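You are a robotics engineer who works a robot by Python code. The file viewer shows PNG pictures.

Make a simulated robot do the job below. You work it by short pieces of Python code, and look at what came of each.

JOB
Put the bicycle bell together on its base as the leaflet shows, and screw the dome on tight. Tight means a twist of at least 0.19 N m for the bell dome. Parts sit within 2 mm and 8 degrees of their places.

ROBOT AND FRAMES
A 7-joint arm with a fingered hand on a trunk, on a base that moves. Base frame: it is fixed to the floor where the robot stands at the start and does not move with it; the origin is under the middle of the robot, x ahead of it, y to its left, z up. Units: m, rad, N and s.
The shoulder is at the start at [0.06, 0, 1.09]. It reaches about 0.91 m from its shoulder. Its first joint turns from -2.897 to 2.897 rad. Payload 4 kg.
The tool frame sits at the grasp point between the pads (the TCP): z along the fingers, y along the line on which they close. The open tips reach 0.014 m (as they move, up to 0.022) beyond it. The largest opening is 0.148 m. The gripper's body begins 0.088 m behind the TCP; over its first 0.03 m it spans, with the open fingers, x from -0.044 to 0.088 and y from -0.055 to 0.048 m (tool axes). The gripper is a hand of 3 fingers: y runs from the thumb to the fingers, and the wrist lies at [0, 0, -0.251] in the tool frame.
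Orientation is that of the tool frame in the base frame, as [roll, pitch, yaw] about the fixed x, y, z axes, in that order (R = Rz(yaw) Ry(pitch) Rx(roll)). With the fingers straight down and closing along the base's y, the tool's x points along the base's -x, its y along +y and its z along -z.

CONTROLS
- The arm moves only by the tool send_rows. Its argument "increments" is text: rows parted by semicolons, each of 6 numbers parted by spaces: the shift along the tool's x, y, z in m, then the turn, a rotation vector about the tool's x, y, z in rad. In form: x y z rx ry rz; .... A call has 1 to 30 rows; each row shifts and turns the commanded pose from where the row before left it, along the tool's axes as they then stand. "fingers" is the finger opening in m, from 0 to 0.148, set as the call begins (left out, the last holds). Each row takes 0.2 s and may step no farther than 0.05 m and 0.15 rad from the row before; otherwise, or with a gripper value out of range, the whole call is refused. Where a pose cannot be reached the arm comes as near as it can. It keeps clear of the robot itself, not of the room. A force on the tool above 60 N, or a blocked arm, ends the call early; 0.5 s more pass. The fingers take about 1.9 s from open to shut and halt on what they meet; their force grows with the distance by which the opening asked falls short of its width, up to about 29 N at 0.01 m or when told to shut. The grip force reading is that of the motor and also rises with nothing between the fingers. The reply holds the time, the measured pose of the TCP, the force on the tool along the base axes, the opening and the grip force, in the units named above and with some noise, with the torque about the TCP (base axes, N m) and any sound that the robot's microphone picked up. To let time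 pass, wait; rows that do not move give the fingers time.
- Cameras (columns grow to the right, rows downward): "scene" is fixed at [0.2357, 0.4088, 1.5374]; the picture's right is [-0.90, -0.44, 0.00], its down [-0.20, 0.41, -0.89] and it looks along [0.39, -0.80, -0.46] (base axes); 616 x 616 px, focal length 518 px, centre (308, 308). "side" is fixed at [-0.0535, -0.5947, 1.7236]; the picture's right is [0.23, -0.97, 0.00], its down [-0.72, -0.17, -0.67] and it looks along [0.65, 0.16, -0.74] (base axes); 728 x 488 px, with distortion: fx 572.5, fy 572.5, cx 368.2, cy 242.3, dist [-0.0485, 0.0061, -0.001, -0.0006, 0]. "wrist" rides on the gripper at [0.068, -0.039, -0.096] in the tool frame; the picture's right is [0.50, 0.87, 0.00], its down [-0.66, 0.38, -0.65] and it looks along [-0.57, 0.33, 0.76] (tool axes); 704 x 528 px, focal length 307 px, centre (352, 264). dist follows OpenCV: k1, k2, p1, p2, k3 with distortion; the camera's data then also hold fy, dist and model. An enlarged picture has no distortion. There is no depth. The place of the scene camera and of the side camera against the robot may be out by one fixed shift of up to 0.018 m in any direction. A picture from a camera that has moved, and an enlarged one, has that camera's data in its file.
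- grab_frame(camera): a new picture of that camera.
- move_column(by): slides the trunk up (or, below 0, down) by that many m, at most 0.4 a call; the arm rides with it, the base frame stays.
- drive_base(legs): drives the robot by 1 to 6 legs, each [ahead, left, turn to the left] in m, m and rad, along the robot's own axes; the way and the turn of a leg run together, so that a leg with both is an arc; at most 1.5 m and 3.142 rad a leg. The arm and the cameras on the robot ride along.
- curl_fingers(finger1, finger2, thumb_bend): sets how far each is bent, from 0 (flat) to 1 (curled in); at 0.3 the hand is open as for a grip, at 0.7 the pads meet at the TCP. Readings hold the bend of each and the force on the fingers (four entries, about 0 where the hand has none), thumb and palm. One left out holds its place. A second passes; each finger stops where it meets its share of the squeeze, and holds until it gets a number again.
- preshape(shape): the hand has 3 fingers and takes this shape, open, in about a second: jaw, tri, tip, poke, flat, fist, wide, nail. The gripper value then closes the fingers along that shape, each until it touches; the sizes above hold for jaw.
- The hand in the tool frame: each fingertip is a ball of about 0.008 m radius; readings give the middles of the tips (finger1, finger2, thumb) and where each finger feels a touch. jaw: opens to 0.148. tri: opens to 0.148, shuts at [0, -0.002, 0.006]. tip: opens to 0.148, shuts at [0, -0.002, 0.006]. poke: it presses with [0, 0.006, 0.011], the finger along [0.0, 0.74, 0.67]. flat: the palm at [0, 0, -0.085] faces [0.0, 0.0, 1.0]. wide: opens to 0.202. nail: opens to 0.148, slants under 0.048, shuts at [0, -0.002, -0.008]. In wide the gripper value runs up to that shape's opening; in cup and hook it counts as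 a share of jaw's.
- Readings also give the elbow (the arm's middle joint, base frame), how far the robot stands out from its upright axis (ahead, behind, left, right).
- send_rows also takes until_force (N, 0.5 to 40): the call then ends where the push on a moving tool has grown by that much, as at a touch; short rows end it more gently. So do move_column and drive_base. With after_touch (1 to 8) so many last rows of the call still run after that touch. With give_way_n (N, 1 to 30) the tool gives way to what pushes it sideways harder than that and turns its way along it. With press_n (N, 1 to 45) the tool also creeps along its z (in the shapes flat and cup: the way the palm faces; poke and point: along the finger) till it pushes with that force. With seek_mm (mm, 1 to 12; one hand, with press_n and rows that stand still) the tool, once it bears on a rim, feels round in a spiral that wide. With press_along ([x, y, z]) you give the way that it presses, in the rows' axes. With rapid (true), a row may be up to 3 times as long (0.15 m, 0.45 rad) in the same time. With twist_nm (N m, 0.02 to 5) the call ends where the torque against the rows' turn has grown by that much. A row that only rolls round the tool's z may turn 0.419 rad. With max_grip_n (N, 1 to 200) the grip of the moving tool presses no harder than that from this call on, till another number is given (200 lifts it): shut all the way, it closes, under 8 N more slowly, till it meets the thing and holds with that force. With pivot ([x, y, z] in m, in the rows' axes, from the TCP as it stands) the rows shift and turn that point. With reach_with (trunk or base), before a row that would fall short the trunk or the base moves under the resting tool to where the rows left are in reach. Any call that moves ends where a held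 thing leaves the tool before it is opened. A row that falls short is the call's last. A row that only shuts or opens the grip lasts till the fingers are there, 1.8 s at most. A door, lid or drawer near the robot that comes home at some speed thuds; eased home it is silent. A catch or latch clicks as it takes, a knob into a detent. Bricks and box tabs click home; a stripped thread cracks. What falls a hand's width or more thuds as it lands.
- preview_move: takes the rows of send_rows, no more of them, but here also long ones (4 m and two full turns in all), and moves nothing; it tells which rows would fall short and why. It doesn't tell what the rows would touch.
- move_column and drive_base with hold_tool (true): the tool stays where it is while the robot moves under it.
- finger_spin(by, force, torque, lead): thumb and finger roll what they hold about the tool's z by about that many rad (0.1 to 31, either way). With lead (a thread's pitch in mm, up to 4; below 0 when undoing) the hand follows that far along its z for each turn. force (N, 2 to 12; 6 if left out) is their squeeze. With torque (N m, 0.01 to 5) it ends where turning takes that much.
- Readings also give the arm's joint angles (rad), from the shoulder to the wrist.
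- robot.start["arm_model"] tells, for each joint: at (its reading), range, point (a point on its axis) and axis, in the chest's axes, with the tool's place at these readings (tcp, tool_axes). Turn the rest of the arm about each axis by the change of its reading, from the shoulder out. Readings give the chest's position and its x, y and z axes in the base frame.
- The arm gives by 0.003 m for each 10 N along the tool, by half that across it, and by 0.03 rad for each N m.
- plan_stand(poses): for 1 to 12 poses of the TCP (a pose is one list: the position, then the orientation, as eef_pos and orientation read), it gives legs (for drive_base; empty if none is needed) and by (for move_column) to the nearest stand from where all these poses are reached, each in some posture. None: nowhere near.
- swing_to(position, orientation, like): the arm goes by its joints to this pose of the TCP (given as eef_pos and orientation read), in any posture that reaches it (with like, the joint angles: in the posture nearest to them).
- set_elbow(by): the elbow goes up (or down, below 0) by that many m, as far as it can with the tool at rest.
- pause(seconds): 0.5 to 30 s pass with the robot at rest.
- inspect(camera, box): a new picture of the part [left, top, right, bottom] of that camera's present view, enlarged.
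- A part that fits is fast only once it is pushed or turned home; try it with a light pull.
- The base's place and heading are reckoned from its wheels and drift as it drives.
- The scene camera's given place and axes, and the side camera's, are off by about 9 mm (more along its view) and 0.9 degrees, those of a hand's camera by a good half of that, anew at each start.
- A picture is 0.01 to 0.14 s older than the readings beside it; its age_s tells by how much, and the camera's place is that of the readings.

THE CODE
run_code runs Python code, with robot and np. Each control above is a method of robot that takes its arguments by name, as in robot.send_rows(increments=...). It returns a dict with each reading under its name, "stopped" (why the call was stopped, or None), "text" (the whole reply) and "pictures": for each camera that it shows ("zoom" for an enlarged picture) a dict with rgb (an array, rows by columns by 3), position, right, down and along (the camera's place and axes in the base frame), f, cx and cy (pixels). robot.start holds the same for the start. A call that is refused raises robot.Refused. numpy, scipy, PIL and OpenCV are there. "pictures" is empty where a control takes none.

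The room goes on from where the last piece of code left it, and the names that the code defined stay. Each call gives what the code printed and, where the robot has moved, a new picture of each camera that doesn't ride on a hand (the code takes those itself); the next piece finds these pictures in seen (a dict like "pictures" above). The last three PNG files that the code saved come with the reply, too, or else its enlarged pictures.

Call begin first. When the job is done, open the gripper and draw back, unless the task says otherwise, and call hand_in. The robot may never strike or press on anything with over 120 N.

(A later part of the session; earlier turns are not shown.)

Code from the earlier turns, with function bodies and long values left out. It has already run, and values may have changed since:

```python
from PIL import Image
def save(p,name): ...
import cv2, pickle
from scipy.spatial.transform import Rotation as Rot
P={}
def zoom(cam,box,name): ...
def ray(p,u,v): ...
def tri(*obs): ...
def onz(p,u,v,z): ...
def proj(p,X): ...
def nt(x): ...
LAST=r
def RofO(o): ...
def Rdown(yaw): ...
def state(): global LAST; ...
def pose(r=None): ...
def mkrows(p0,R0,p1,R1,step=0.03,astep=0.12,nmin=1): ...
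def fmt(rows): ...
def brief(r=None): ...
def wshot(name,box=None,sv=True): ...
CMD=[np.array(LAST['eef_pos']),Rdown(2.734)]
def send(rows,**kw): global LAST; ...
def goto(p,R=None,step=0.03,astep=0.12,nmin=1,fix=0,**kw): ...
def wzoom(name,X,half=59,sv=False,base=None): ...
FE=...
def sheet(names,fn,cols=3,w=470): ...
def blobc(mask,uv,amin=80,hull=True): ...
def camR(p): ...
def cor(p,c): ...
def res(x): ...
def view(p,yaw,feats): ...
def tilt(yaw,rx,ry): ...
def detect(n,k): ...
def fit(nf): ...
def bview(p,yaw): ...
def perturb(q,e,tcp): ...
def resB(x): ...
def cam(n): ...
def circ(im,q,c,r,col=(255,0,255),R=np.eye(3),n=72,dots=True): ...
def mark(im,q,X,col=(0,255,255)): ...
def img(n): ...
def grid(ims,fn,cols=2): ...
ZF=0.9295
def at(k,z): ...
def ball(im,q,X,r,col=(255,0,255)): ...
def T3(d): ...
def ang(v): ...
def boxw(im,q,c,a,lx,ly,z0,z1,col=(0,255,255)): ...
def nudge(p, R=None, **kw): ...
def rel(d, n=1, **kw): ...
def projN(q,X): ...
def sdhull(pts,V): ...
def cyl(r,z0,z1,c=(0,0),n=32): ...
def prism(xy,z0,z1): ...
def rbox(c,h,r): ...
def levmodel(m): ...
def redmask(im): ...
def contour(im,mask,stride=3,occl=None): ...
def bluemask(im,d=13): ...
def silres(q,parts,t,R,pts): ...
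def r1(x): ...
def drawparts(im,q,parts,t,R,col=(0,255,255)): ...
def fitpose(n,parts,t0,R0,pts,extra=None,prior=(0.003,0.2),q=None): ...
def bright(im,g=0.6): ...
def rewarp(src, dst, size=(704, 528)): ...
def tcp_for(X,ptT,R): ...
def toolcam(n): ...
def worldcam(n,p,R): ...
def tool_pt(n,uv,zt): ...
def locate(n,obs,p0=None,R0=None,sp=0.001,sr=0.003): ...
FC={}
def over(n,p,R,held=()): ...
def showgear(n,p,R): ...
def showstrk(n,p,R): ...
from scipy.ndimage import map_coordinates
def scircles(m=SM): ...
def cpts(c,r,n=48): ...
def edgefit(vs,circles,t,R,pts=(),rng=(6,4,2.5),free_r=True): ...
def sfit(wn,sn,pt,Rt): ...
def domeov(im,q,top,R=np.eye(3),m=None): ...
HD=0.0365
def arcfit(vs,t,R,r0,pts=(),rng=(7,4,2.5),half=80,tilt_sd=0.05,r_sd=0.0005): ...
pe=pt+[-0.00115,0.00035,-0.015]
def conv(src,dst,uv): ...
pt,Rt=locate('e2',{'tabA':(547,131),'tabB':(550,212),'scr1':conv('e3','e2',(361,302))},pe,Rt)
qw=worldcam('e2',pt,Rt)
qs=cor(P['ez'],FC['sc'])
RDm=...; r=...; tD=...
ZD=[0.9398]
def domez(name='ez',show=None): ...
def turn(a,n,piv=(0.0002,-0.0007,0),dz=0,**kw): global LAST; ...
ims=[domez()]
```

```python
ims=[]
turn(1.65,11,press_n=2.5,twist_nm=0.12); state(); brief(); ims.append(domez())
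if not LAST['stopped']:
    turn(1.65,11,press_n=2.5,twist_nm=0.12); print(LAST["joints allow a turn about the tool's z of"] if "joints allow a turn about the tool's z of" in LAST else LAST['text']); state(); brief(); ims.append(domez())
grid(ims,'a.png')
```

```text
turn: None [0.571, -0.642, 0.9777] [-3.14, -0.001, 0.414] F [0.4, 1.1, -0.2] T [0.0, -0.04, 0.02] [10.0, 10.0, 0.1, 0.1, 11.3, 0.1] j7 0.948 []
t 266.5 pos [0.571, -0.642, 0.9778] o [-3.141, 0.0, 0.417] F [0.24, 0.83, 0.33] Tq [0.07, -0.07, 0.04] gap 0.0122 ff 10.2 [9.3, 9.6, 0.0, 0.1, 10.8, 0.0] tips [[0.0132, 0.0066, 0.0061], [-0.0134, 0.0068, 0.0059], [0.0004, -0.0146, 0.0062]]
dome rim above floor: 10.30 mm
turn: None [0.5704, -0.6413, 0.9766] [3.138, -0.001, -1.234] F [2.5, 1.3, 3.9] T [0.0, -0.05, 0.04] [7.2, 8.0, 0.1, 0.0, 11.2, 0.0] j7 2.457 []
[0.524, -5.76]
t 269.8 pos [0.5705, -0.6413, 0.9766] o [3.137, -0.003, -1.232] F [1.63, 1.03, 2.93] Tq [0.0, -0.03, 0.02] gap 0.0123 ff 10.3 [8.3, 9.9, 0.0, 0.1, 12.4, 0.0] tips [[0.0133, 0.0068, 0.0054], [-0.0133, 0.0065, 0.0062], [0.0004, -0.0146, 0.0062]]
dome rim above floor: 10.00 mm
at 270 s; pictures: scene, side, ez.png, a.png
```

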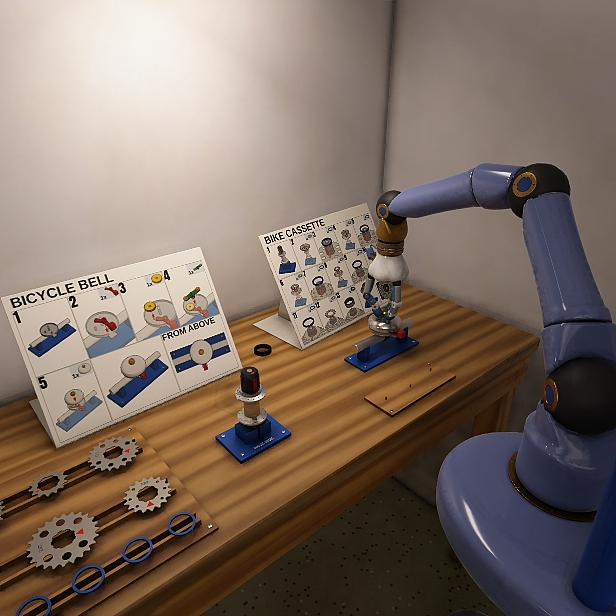

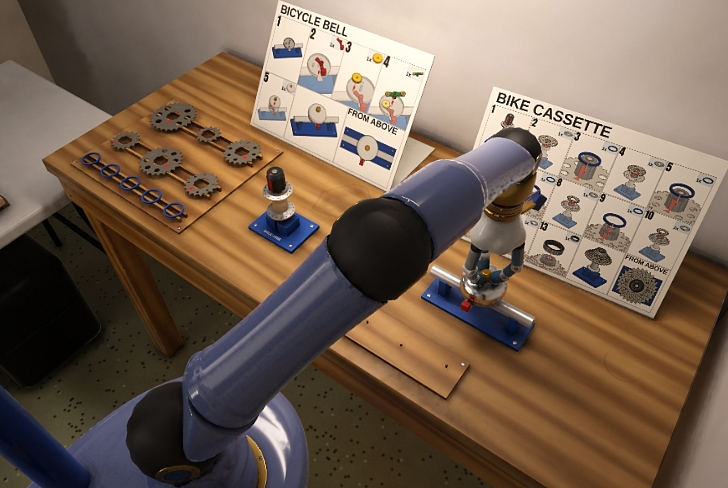

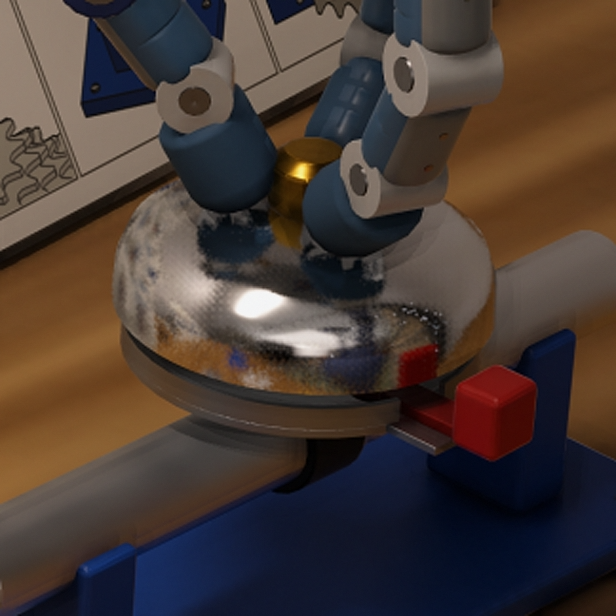

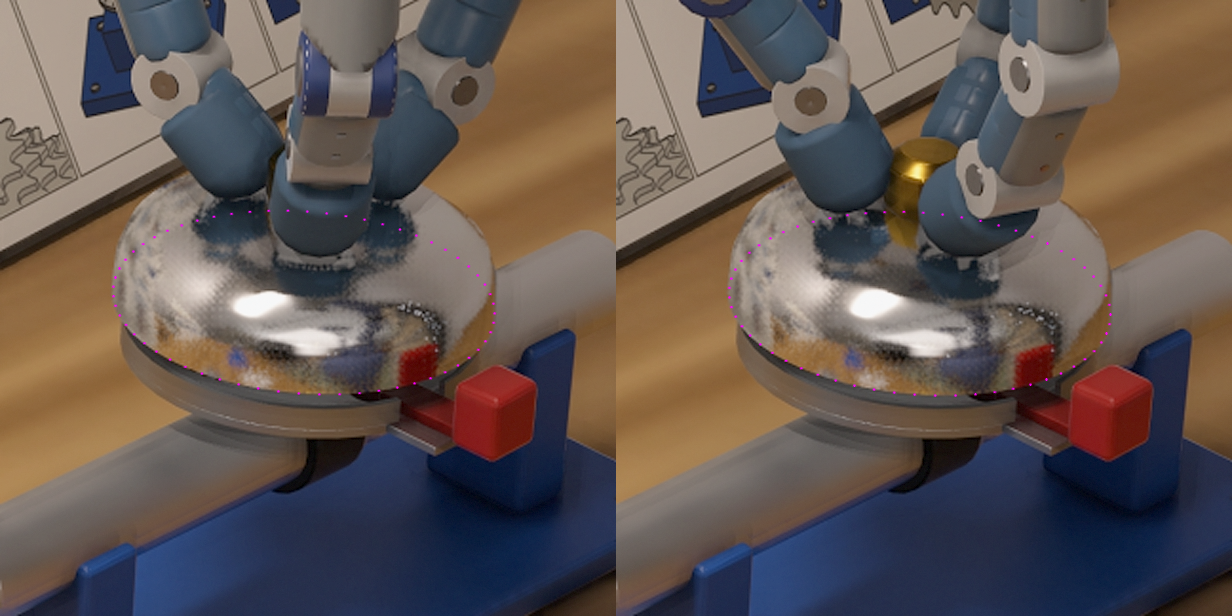

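```python
rel([0,0,0.002],4); state(); brief(); domez()
rel([0,0,-0.001],2); state(); brief()
def regrip(back=5.2,grip=10,lift=0.003,dz=0):
    send('0 0 0 0 0 0',fingers=0.028); rel([0,0,lift],1)
    n=int(np.ceil(back/0.3)); send([[0,0,0,0,0,-back/n]]*n); state()
    wshot('k',[302,200,442,305],False)
    rel([0,0,-lift+dz],2,until_force=4); send('0 0 0 0 0 0',fingers=0.0,max_grip_n=grip); state(); brief(); print(LAST.get('touch'),'j7',LAST['joint angles'][6])
regrip()
im=bright(img('k'),0.7); circ(im,toolcam('k'),[0,0,0.004],0.0055,n=24)
grid([im,domez()],'a.png')
```

```text
t 271.4 pos [0.5706, -0.6414, 0.9769] o [3.138, -0.002, -1.228] F [0.54, 0.58, -1.13] Tq [0.0, -0.04, 0.02] gap 0.012 ff 10.4 [7.2, 9.9, 0.0, 0.0, 10.8, 0.0] tips [[0.0126, 0.0067, 0.0064], [-0.0133, 0.0065, 0.0062], [0.0004, -0.0146, 0.0062]]
dome rim above floor: 10.00 mm
t 272.6 pos [0.5705, -0.6414, 0.9768] o [3.138, -0.002, -1.228] F [2.16, 0.77, 0.27] Tq [0.0, 0.0, 0.02] gap 0.0119 ff 9.8 [7.3, 9.4, 0.1, 0.1, 11.6, 0.0] tips [[0.0126, 0.0067, 0.0064], [-0.0133, 0.0065, 0.0062], [0.0004, -0.0146, 0.0062]]
t 281.5 pos [0.5707, -0.6414, 0.9777] o [3.14, -0.003, -2.315] F [0.18, -0.59, 0.2] Tq [-0.01, -0.04, 0.02] gap 0.0142 ff 8.2 [6.2, 6.3, 0.0, 0.1, 7.0, 0.0] tips [[0.0127, 0.007, 0.006], [-0.0137, 0.0085, 0.0056], [-0.0008, -0.0153, 0.0062]]
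[[0.0065, 0.0051, 0.0058], [-0.0085, 0.0041, 0.0055], [-0.0001, -0.0098, 0.0055]] j7 -2.386
dome rim above floor: 10.00 mm
at 282 s; pictures: scene, side, ez.png, a.png
```

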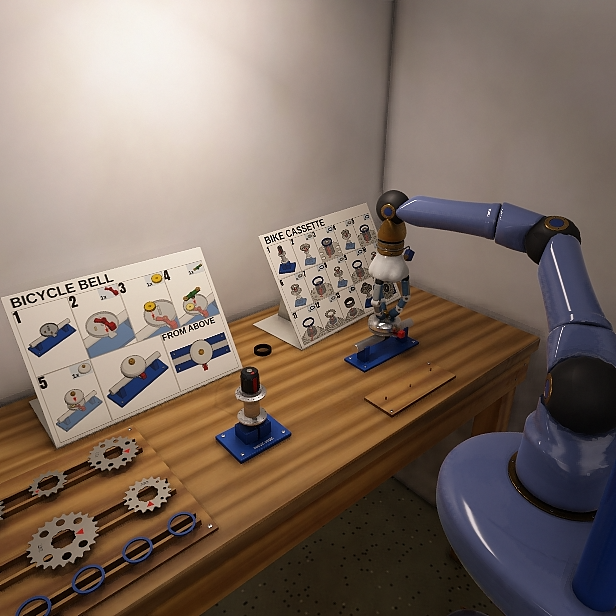

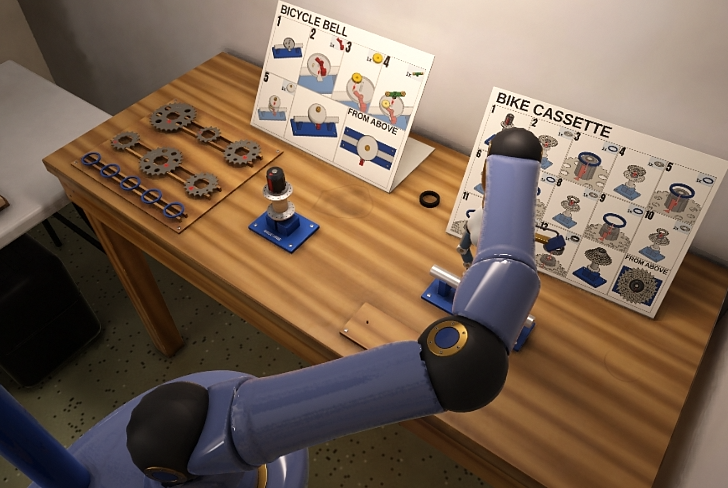

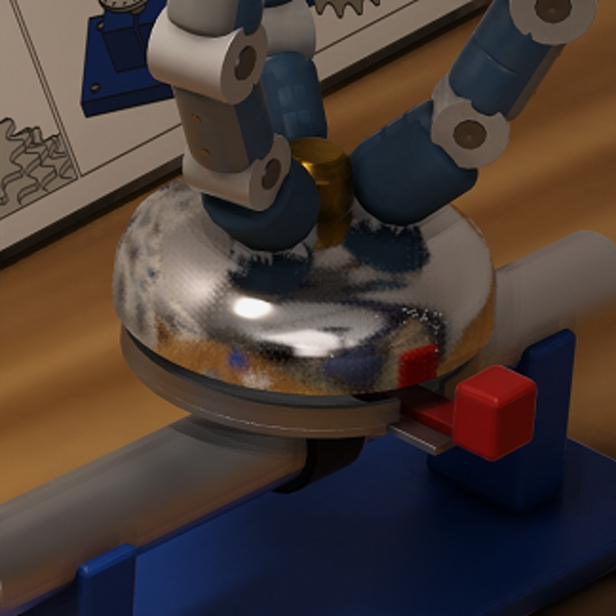

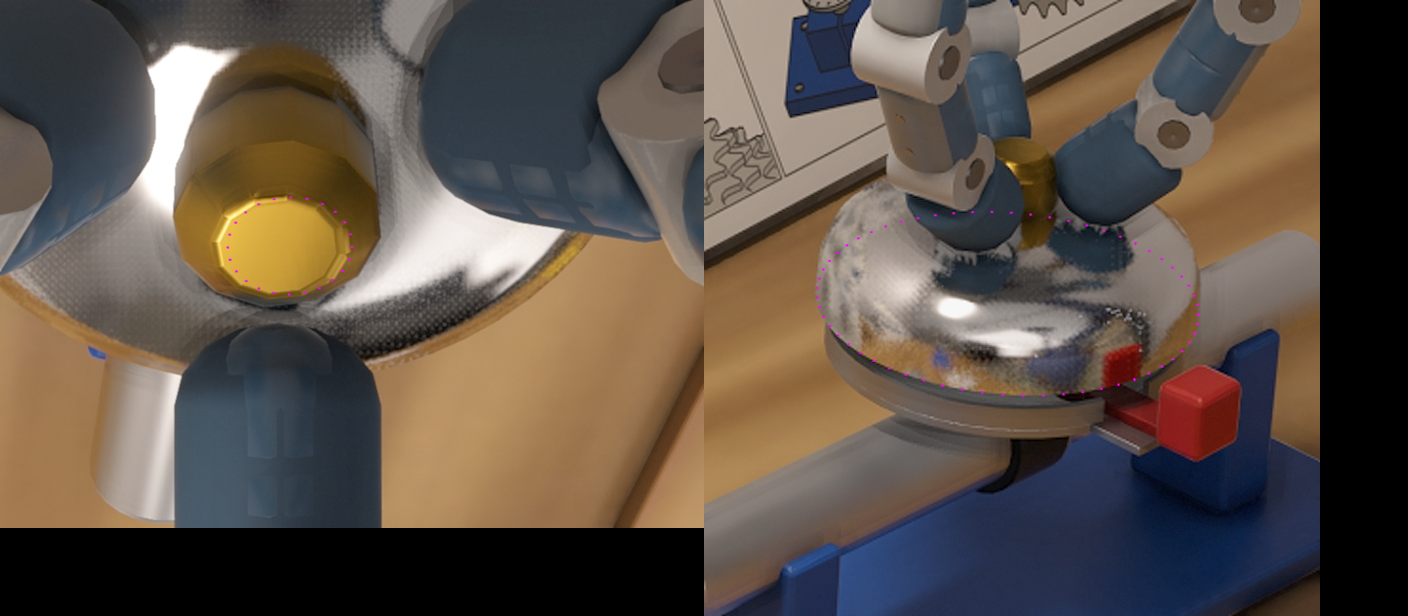

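```python
PV=(-0.0004,-0.0007,0)
r=turn(2.55,17,piv=PV,dz=0.0006,twist_nm=0.12); st=r['stopped']; state(); brief(); domez()
if not st:
    r=turn(2.55,17,piv=PV,dz=0.0005,twist_nm=0.12); st=r['stopped']; state(); brief(); im=domez()
Image.fromarray(im).save('a.png')
```

```text
turn: None [0.5708, -0.6394, 0.9751] [-3.135, 0.002, 1.414] F [0.0, 3.0, 0.5] T [0.04, -0.01, 0.04] [9.8, 8.5, 0.0, 0.0, 9.5, 0.0] j7 0.038 []
t 285.8 pos [0.5708, -0.6394, 0.9751] o [-3.135, 0.002, 1.414] F [0.4, 3.49, 0.21] Tq [0.06, 0.0, 0.03] gap 0.0145 ff 10.3 [9.6, 8.6, 0.1, 0.0, 9.3, 0.0] tips [[0.0126, 0.0062, 0.0058], [-0.0131, 0.0076, 0.006], [-0.0008, -0.0153, 0.0062]]
dome rim above floor: 9.60 mm
turn: None [0.5702, -0.6436, 0.9763] [3.141, 0.001, -1.131] F [2.1, -1.1, -0.2] T [0.04, -0.04, 0.06] [7.4, 8.5, 0.0, 0.0, 10.3, 0.0] j7 2.471 []
t 290.1 pos [0.5703, -0.6435, 0.9764] o [3.141, 0.001, -1.128] F [1.55, -1.14, 0.03] Tq [0.0, -0.03, 0.01] gap 0.0142 ff 10.1 [7.9, 8.6, 0.0, 0.0, 9.8, 0.0] tips [[0.0106, 0.0062, 0.0063], [-0.0134, 0.0066, 0.0065], [0.0001, -0.0146, 0.0057]]
dome rim above floor: 9.20 mm
at 290 s; pictures: scene, side, ez.png, a.png
```

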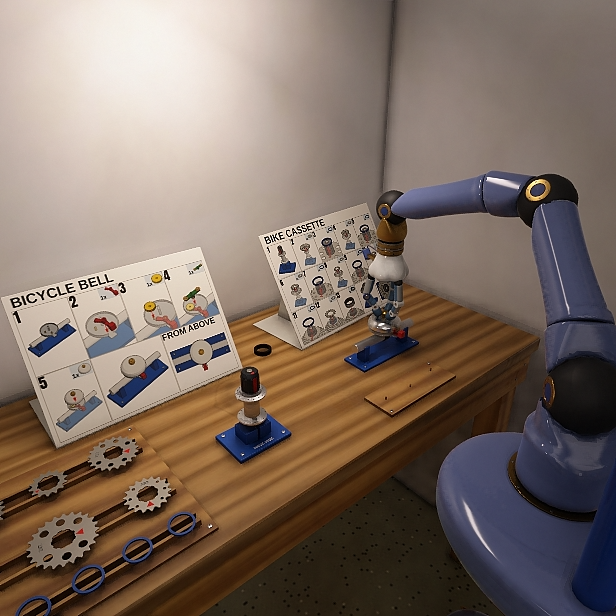

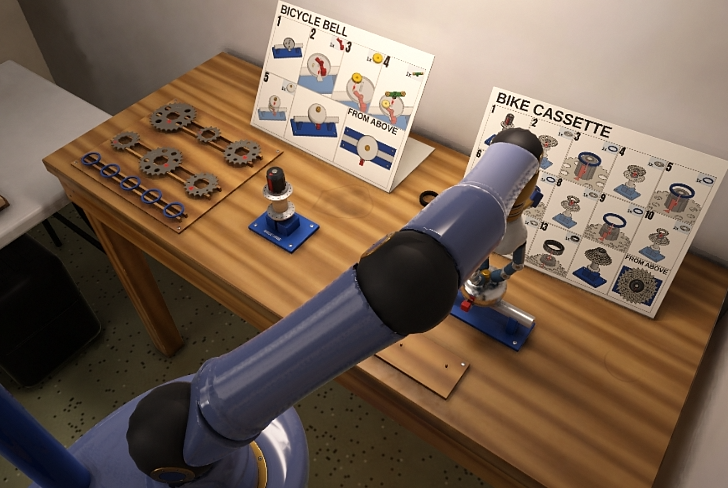

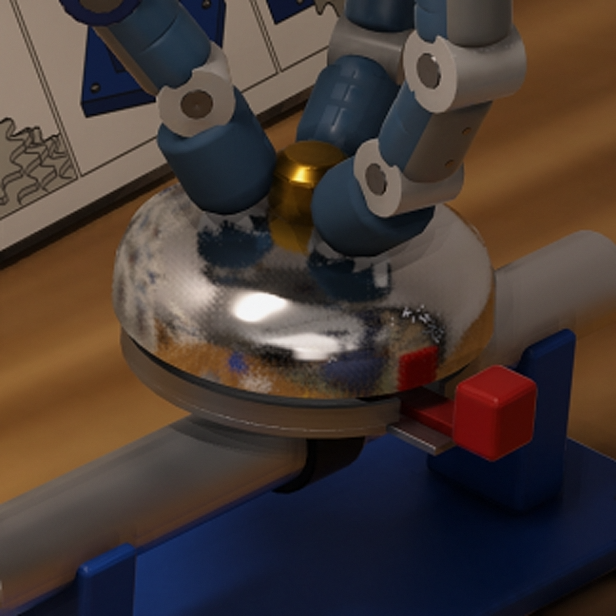

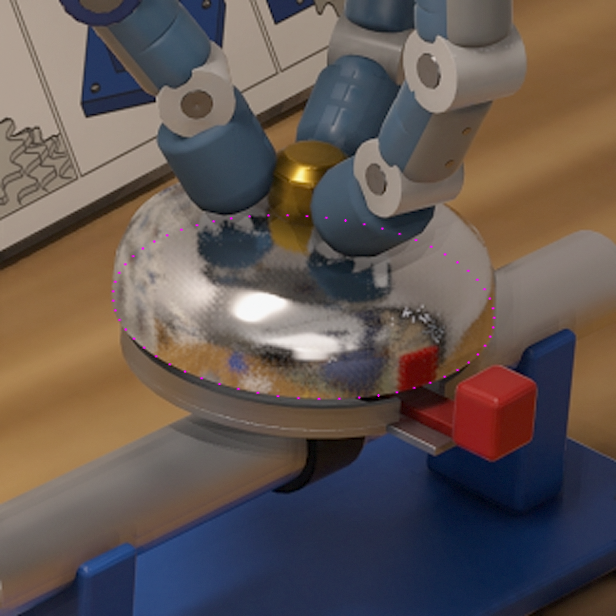

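```python
def regrip(back=5.1,grip=10,lift=0.003,dz=0):
    global LAST
    send('0 0 0 0 0 0',fingers=0.028); rel([0,0,lift],1)
    n=int(np.ceil(back/0.3)); LAST=robot.send_rows(increments=fmt([[0,0,0,0,0,-back/n]]*n),pivot=list(PV)); CMD[0],CMD[1]=pose(); state()
    wshot('k',[302,200,442,305],False)
    rel([0,0,-lift+dz],2,until_force=4); send('0 0 0 0 0 0',fingers=0.0,max_grip_n=grip); state(); state(); brief(); print(LAST.get('touch'),'j7',LAST['joint angles'][6])
def stroke():
    for i in range(2):
        r=turn(2.55,24,piv=PV,dz=0.00042,twist_nm=0.12); st=r['stopped']; state(); brief(); im=domez()
        if st: return st,im
    return None,im
ims=[]
for k in range(2):
    regrip(); a=bright(img('k'),0.7); circ(a,toolcam('k'),[0,0,0.004],0.0055,n=24)
    st,im=stroke(); ims+=[a,im]
    if st: break
grid(ims,'a.png')
```

```text
t 298.9 pos [0.5712, -0.6394, 0.9775] o [-3.141, 0.0, -2.317] F [-0.28, -0.4, -0.04] Tq [0.01, 0.0, -0.03] gap 0.0142 ff 7.2 [6.4, 6.8, 0.0, 0.1, 6.6, 0.0] tips [[0.0124, 0.007, 0.0063], [-0.0141, 0.008, 0.0056], [0.0001, -0.0148, 0.006]]
[[0.0067, 0.0057, 0.0065], [-0.0095, 0.0048, 0.0067], [-0.0016, -0.0105, 0.0061]] j7 -2.375
turn: None [0.5723, -0.6409, 0.9769] [-3.133, 0.0, 1.416] F [-0.5, 2.9, -0.5] T [0.02, 0.03, 0.05] [8.1, 7.8, 0.1, 0.1, 9.9, 0.1] j7 0.049 []
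t 304.6 pos [0.5723, -0.6409, 0.977] o [-3.133, 0.0, 1.414] F [-1.15, 2.94, -0.12] Tq [0.04, -0.03, 0.01] gap 0.0144 ff 9.8 [8.2, 7.8, 0.0, 0.0, 10.1, 0.0] tips [[0.0123, 0.0068, 0.0056], [-0.0127, 0.0062, 0.0048], [0.0001, -0.0148, 0.006]]
dome rim above floor: 8.80 mm
turn: None [0.5699, -0.6415, 0.9755] [3.135, 0.002, -1.135] F [2.9, 2.6, -0.6] T [0.02, -0.02, 0.01] [7.9, 8.0, 0.1, 0.1, 10.5, 0.0] j7 2.464 []
t 310.2 pos [0.5699, -0.6415, 0.9755] o [3.134, 0.004, -1.136] F [2.53, 2.4, -0.18] Tq [-0.02, -0.05, 0.03] gap 0.014 ff 9.9 [7.8, 7.7, 0.1, 0.1, 10.4, 0.0] tips [[0.0125, 0.0056, 0.0059], [-0.0131, 0.0076, 0.0046], [0.0001, -0.0148, 0.006]]
dome rim above floor: 8.40 mm
t 319.7 pos [0.5709, -0.6421, 0.9767] o [-3.139, -0.006, -2.314] F [-0.92, 0.49, -2.07] Tq [0.02, -0.01, 0.06] gap 0.0151 ff 10.0 [8.8, 8.4, 0.0, 0.1, 8.2, 0.0] tips [[0.0117, 0.0071, 0.0056], [-0.0124, 0.0081, 0.0052], [-0.0001, -0.0145, 0.0054]]
[[0.0073, 0.0053, 0.006], [-0.0083, 0.005, 0.005], [0.0006, -0.0086, 0.0044]] j7 -2.379
turn: None [0.5714, -0.6402, 0.9768] [-3.135, 0.004, 1.413] F [-1.8, 1.2, 0.6] T [0.01, 0.0, 0.01] [8.0, 7.5, 0.0, 0.0, 8.8, 0.0] j7 0.049 []
t 325.4 pos [0.5714, -0.6402, 0.9768] o [-3.135, 0.004, 1.415] F [-0.22, 1.22, -0.14] Tq [0.0, -0.03, 0.05] gap 0.015 ff 10.3 [8.0, 7.5, 0.0, 0.0, 8.8, 0.1] tips [[0.0132, 0.0057, 0.0058], [-0.0131, 0.0067, 0.0055], [0.0002, -0.0152, 0.0062]]
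dome rim above floor: 8.00 mm
turn: None [0.5706, -0.6407, 0.9765] [3.138, 0.001, -1.132] F [-0.2, 1.0, -1.3] T [0.0, 0.04, 0.04] [7.0, 8.4, 0.0, 0.1, 7.6, 0.0] j7 2.454 []
t 331.0 pos [0.5706, -0.6407, 0.9766] o [3.138, 0.001, -1.132] F [-0.99, 0.99, -1.29] Tq [-0.03, 0.0, 0.05] gap 0.015 ff 9.6 [7.0, 8.3, 0.0, 0.0, 7.6, 0.1] tips [[0.0112, 0.0075, 0.0058], [-0.0135, 0.0069, 0.0059], [0.0006, -0.016, 0.006]]
dome rim above floor: 7.70 mm
at 331 s; pictures: scene, side, ez.png, a.png
```

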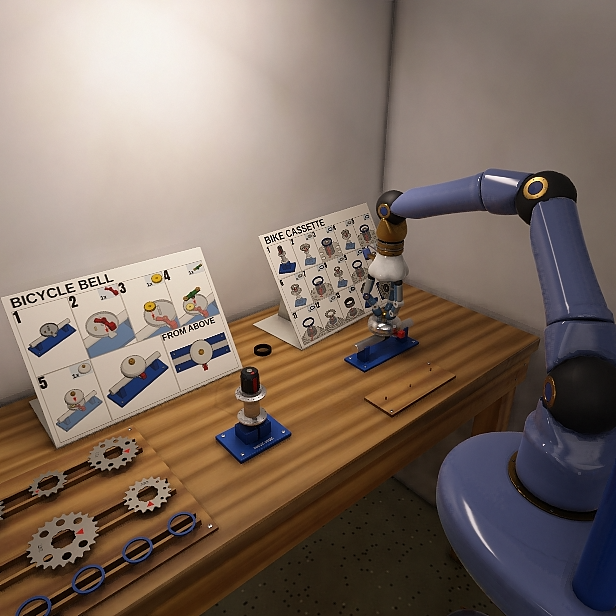

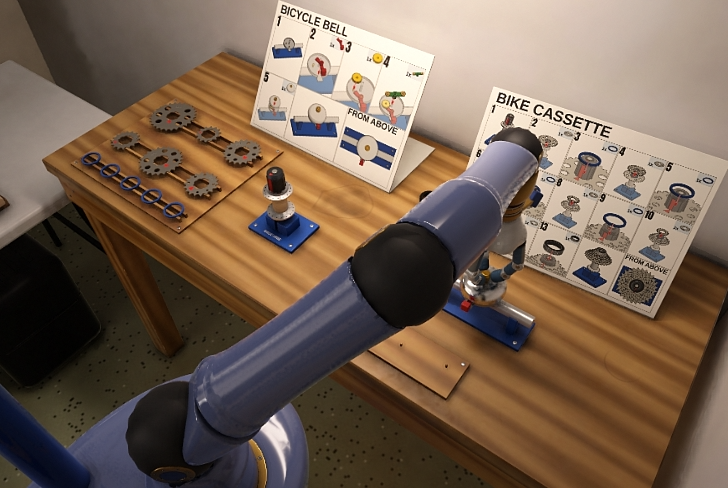

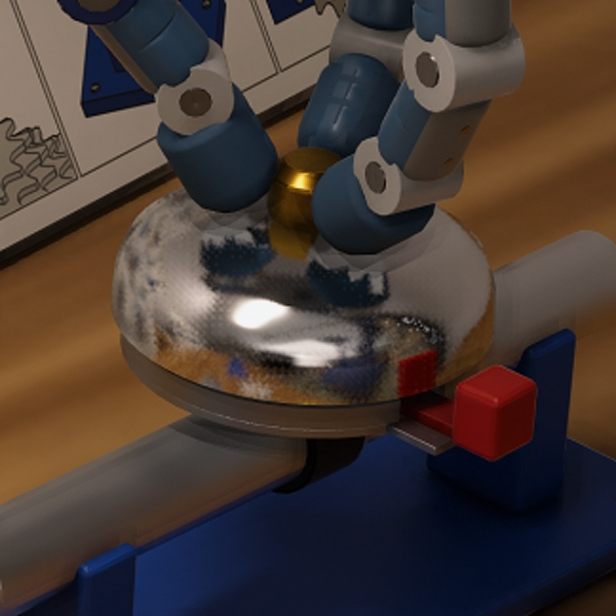

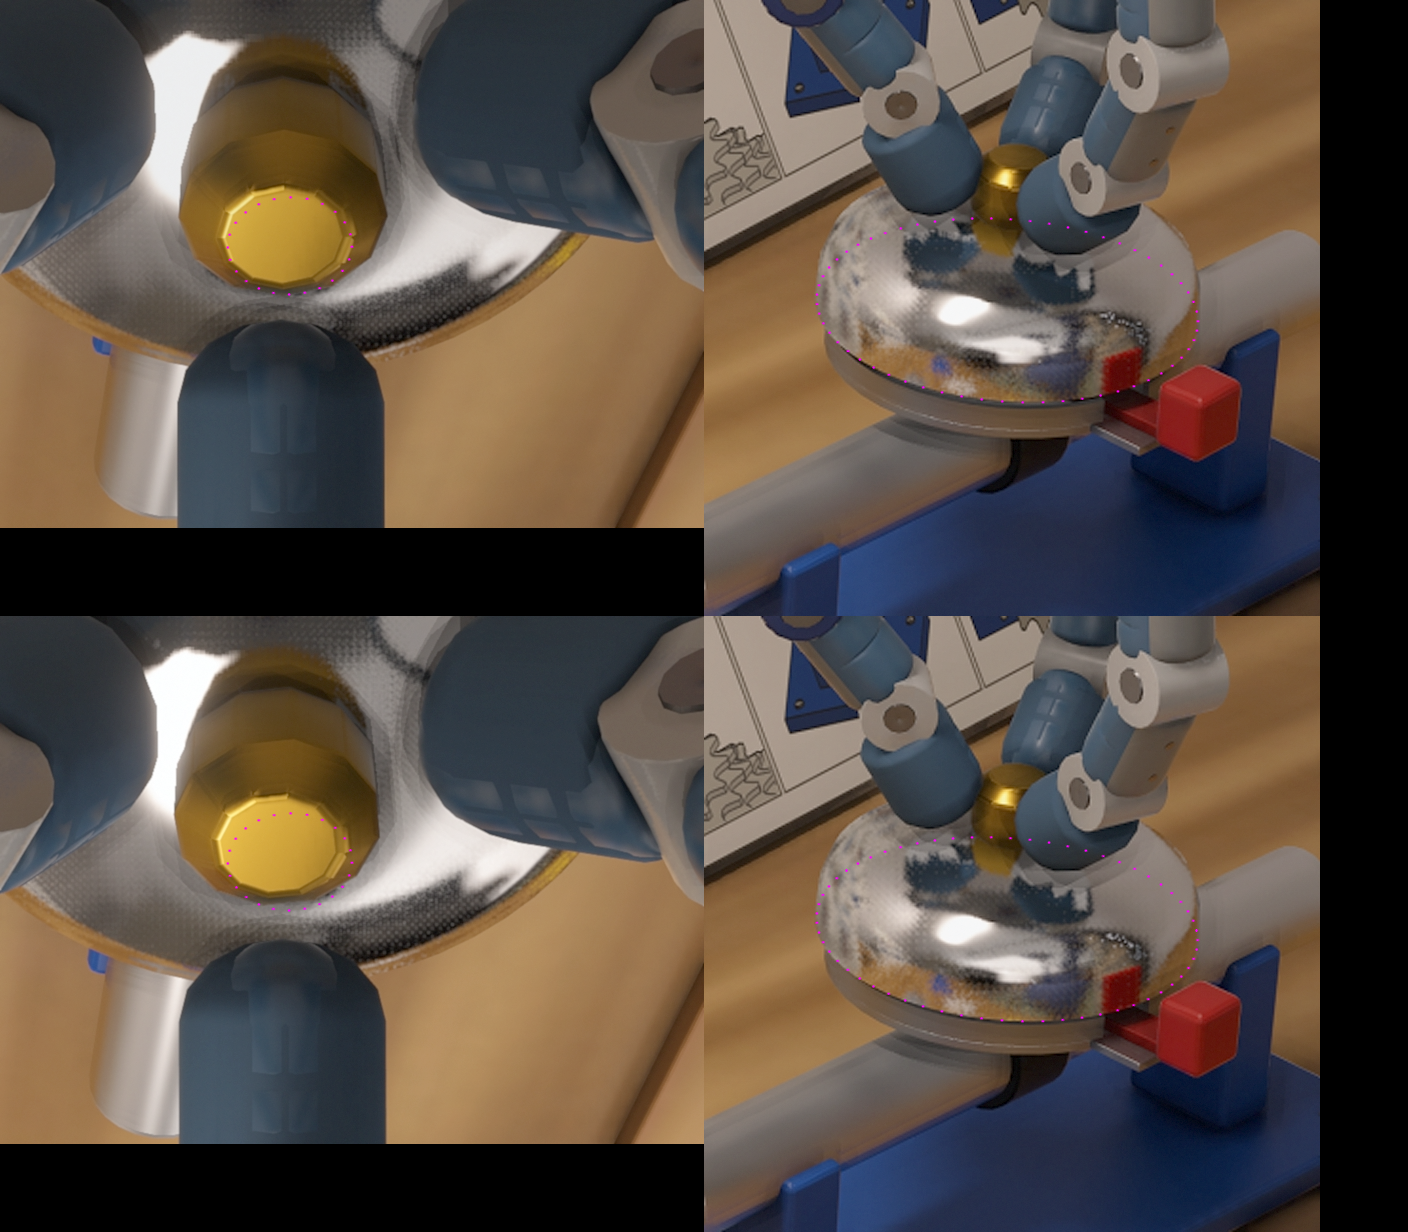

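```python
regrip(dz=-0.0027); a=bright(img('k'),0.7); circ(a,toolcam('k'),[0,0,0.0065],0.0055,n=24)
st,im=stroke(); print(st); grid([a,im],'a.png')
```

```text
t 340.8 pos [0.5695, -0.64, 0.9757] o [-3.142, -0.003, -2.321] F [0.53, 0.68, 0.32] Tq [0.04, -0.03, 0.0] gap 0.0138 ff 9.6 [7.1, 9.6, 0.0, 0.0, 8.9, 0.0] tips [[0.0121, 0.0071, 0.0053], [-0.0131, 0.0082, 0.0063], [0.0002, -0.0152, 0.0064]]
[[0.0078, 0.0046, 0.0052], [-0.0096, 0.0055, 0.0079], [0.0003, -0.0101, 0.0056]] j7 -2.377
turn: None [0.5714, -0.6394, 0.9739] [-3.135, 0.0, 1.419] F [0.7, 0.9, 0.6] T [0.02, 0.01, 0.03] [7.7, 10.2, 0.0, 0.1, 10.0, 0.1] j7 0.031 []
t 346.5 pos [0.5714, -0.6394, 0.9739] o [-3.137, -0.001, 1.42] F [0.51, 1.13, -0.58] Tq [-0.02, 0.0, 0.05] gap 0.0149 ff 10.2 [7.6, 10.2, 0.0, 0.0, 10.0, 0.1] tips [[0.0114, 0.0075, 0.005], [-0.0131, 0.0082, 0.0063], [0.0002, -0.0152, 0.0064]]
dome rim above floor: 7.30 mm
turn: None [0.5709, -0.6418, 0.9746] [3.138, 0.003, -1.134] F [-1.0, 4.1, 0.1] T [0.01, -0.01, 0.08] [8.2, 10.4, 0.1, 0.1, 10.0, 0.0] j7 2.477 []
t 352.3 pos [0.5709, -0.6418, 0.9745] o [3.136, 0.003, -1.134] F [-0.79, 3.67, 0.02] Tq [0.01, -0.02, 0.1] gap 0.0136 ff 10.5 [7.9, 9.6, 0.0, 0.0, 9.2, 0.1] tips [[0.0127, 0.0068, 0.0057], [-0.0127, 0.0077, 0.006], [0.0002, -0.0152, 0.0064]]
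dome rim above floor: 6.85 mm
None
at 352 s; pictures: scene, side, ez.png, a.png
```

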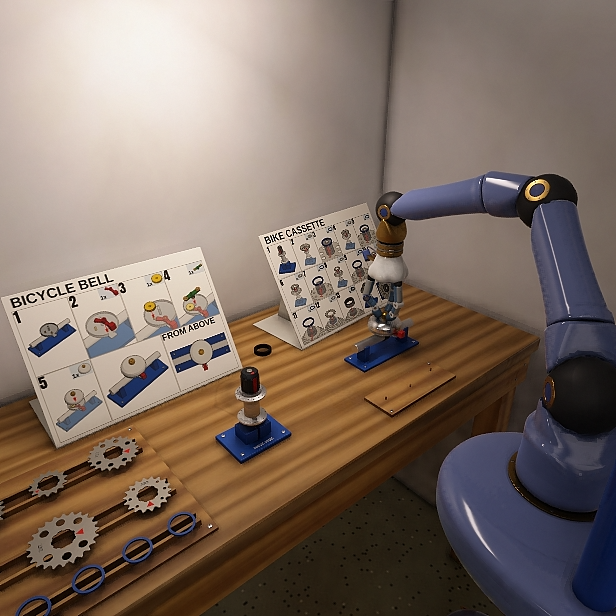

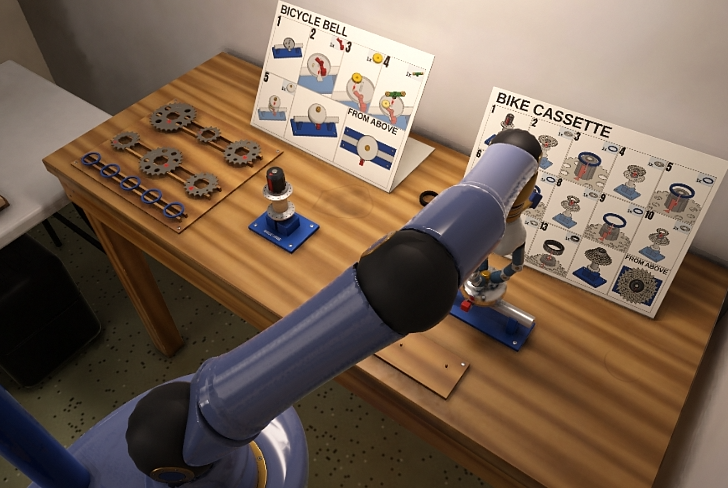

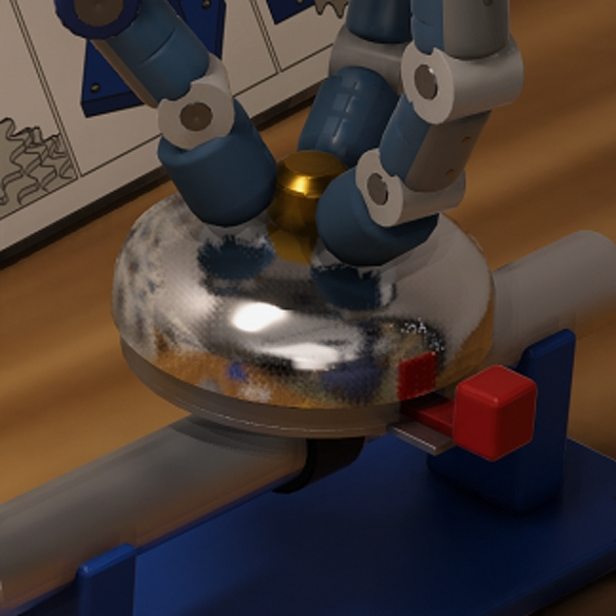

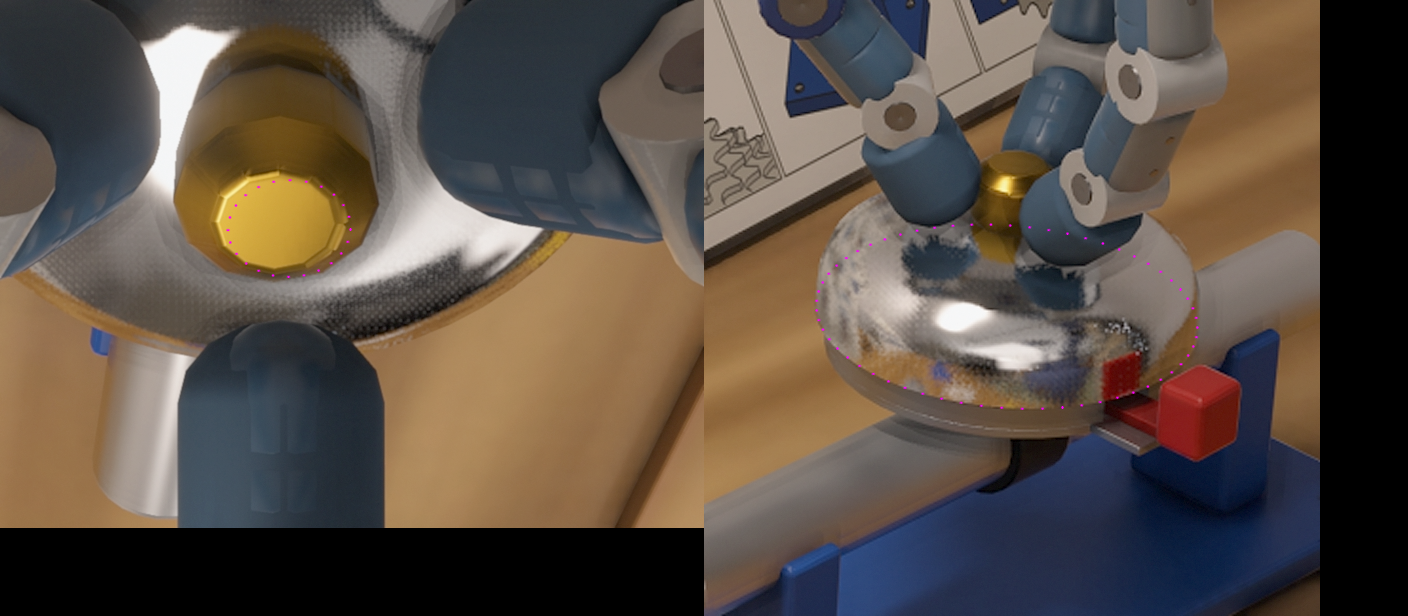

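```python
def mt(n=8):
    T_=[];F_=[]
    for i in range(n):
        state(); T_.append(LAST['ft_torque']); F_.append(LAST['mean force'])
    T_=np.array(T_); return T_.mean(0),T_[:,2].std()/np.sqrt(n),np.mean(F_,0)
print('held',mt(6))
send('0 0 0 0 0 0',fingers=0.028); print('open',mt(10))
regrip(back=2.5,grip=20,dz=-0.001); print('gripped',mt(8))
log=[]; tot=0
wshot('m0',[302,200,442,305],False)
for i in range(12):
    r=turn(0.08,2,piv=PV,twist_nm=0.15); tot+=0.08; T_,sd_,F_=mt(5); log.append((tot,T_[2])); print('  total',round(tot,2),'Tz %.3f +- %.3f'%(T_[2],sd_),F_)
    if T_[2]>0.2 or r['stopped']: break
wshot('m1',[302,200,442,305],False); grid([bright(img('m0'),0.7),bright(img('m1'),0.7),domez()],'a.png')
```

```text
held (array([0.005 , 0.015 , 0.0733]), np.float64(0.009622504486493764), array([-0.6467,  3.2767, -0.0767]))
open (array([0.008, 0.009, 0.009]), np.float64(0.0047853944456021594), array([-0.018, -0.137,  0.021]))
t 368.3 pos [0.5707, -0.6417, 0.9741] o [-3.139, 0.006, 1.36] F [-1.23, -1.67, 0.53] Tq [-0.05, 0.0, 0.03] gap 0.0134 ff 19.7 [18.3, 20.0, 0.1, 0.0, 19.4, 0.0] tips [[0.0139, 0.0076, 0.0052], [-0.0112, 0.0064, 0.0056], [0.0003, -0.0145, 0.0056]]
[[0.0083, 0.0051, 0.0058], [-0.007, 0.0041, 0.0075], [0.001, -0.0106, 0.0063]] j7 0.169
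gripped (array([-0.04  , -0.0013,  0.0413]), np.float64(0.008184875533567997), array([-1.1612, -1.7037,  0.5562]))
turn: None [0.5707, -0.642, 0.974] [-3.141, 0.006, 1.291] F [-0.3, -2.0, 1.0] T [-0.02, -0.01, 0.07] [20.8, 17.8, 0.1, 0.0, 21.2, 0.1] j7 0.236 []
  total 0.08 Tz 0.108 +- 0.010 [ 0.982 -2.41   0.704]
turn: None [0.5704, -0.6417, 0.974] [-3.141, 0.003, 1.207] F [0.5, -3.5, 0.7] T [-0.05, -0.04, 0.19] [20.5, 22.0, 0.1, 0.0, 21.4, 0.0] j7 0.316 []
  total 0.16 Tz 0.156 +- 0.010 [ 1.382 -3.586  0.954]
turn: None [0.5705, -0.6418, 0.974] [3.14, 0.003, 1.133] F [1.4, -2.2, 1.2] T [-0.04, -0.01, 0.2] [20.0, 22.2, 0.1, 0.0, 22.0, 0.1] j7 0.384 []
  total 0.24 Tz 0.212 +- 0.015 [ 1.156 -3.358  1.62 ]
dome rim above floor: 6.80 mm
at 382 s; pictures: scene, side, ez.png, a.png
```

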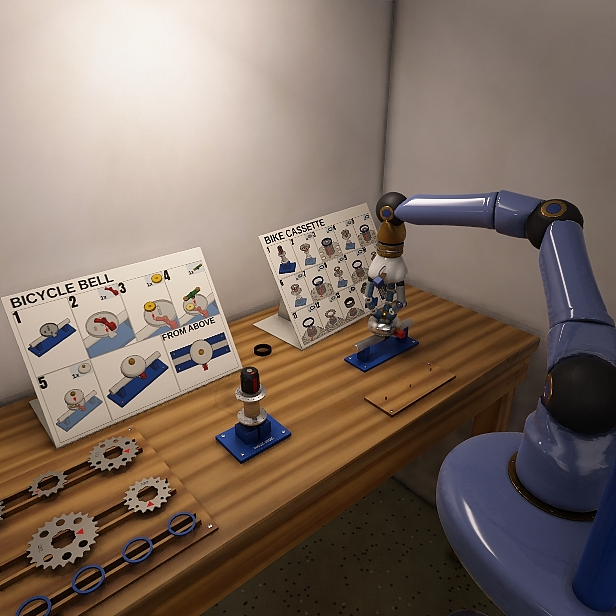

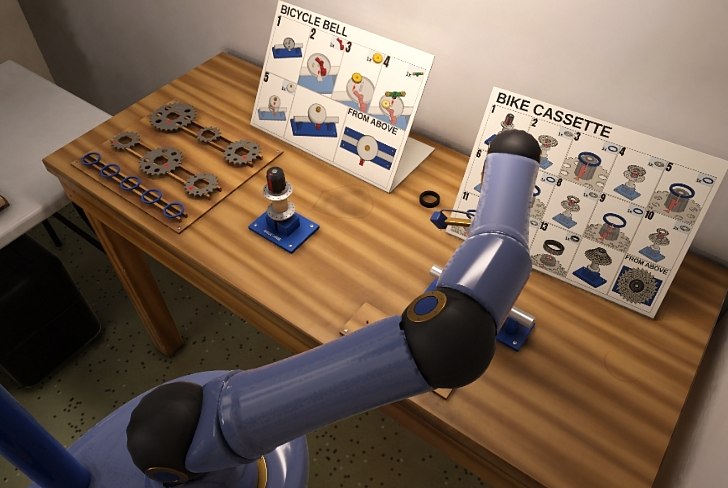

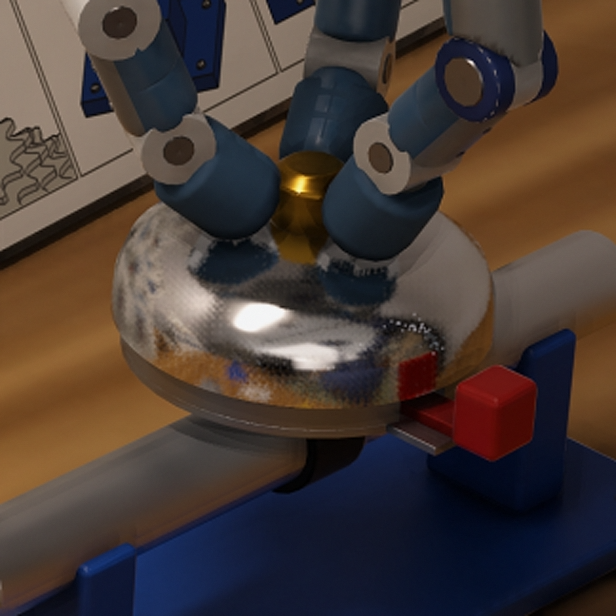

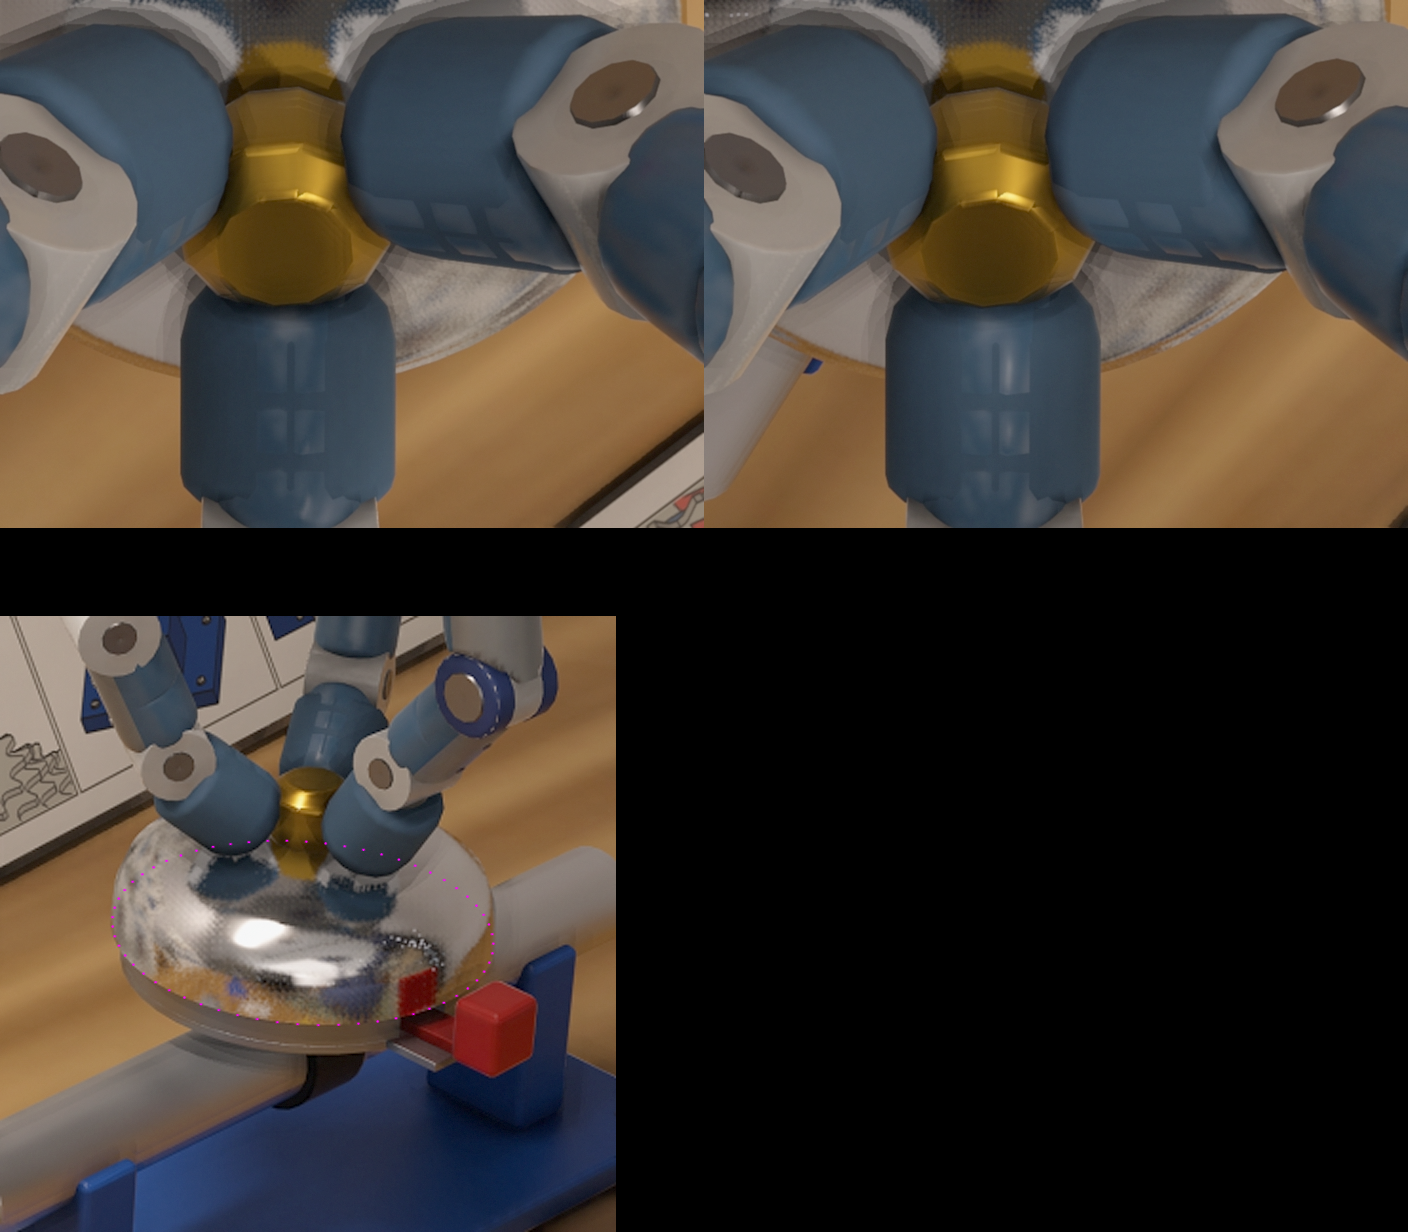

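```python
for i in range(4):
    r=turn(0.04,2,piv=PV,twist_nm=0.15); tot+=0.04; T_,sd_,F_=mt(10); print('  total',round(tot,2),'Tz %.3f +- %.3f'%(T_[2],sd_),F_)
    if T_[2]>0.25 or r['stopped']: break
print(r['text'])
wshot('m2',[302,200,442,305],False); grid([bright(img('m2'),0.7),domez()],'a.png')
```

```text
turn: None [0.5706, -0.6419, 0.974] [3.138, 0.006, 1.087] F [0.8, -3.1, -0.1] T [-0.02, 0.0, 0.23] [19.3, 21.1, 0.1, 0.1, 22.3, 0.1] j7 0.428 []
  total 0.28 Tz 0.228 +- 0.003 [ 1.048 -2.929  0.859]
turn: None [0.5706, -0.6419, 0.9741] [3.141, 0.002, 1.054] F [1.1, -3.1, 1.1] T [-0.02, 0.02, 0.25] [18.8, 20.5, 0.0, 0.1, 22.0, 0.1] j7 0.459 []
  total 0.32 Tz 0.244 +- 0.008 [ 1.066 -3.147  0.691]
turn: None [0.5706, -0.642, 0.9741] [3.138, 0.004, 1.011] F [1.1, -3.3, 0.1] T [0.01, -0.01, 0.29] [20.0, 19.8, 0.1, 0.1, 23.5, 0.0] j7 0.501 []
  total 0.36 Tz 0.261 +- 0.007 [ 1.131 -2.902  0.338]
time: 395.3
eef_pos: [0.5706, -0.642, 0.9741]
orientation: [3.138, 0.004, 1.011]
ft_force: [1.1, -3.3, 0.1]
ft_torque: [0.01, -0.01, 0.29]
finger_gap: 0.0134
finger_force: 20.4
shape: tip
bend: [0.67, 0.67, 0.66]
finger forces: [20.0, 19.8, 0.1, 0.1, 23.5, 0.0]
fingertips: [[0.0132, 0.0068, 0.0059], [-0.0112, 0.0064, 0.0056], [0.0003, -0.0145, 0.0056]]
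touch: [[0.0094, 0.0039, 0.0065], [-0.0082, 0.0027, 0.0057], [0.001, -0.0105, 0.0054]]
joint angles: [-2.183, -1.038, -1.831, 1.417, -1.005, 1.429, 0.501]
elbow: [0.2475, -0.5894, 1.2502]
joints allow a turn about the tool's z of: [2.793, -3.491]
trunk travel left (down, up): [-0.523, 0.067]
robot x, y, heading: [0.0996, -0.2827, -0.406]
stands out: [0.623, 0.327, 0.356, 0.3]
chest position: [0.0999, -0.2851, 1.0868]
chest axes: [[0.9184, -0.3957, -0.0003], [0.3957, 0.9184, 0.0002], [0.0002, -0.0003, 1.0]]
dome rim above floor: 6.80 mm
at 400 s; pictures: scene, side, ez.png, a.png
```

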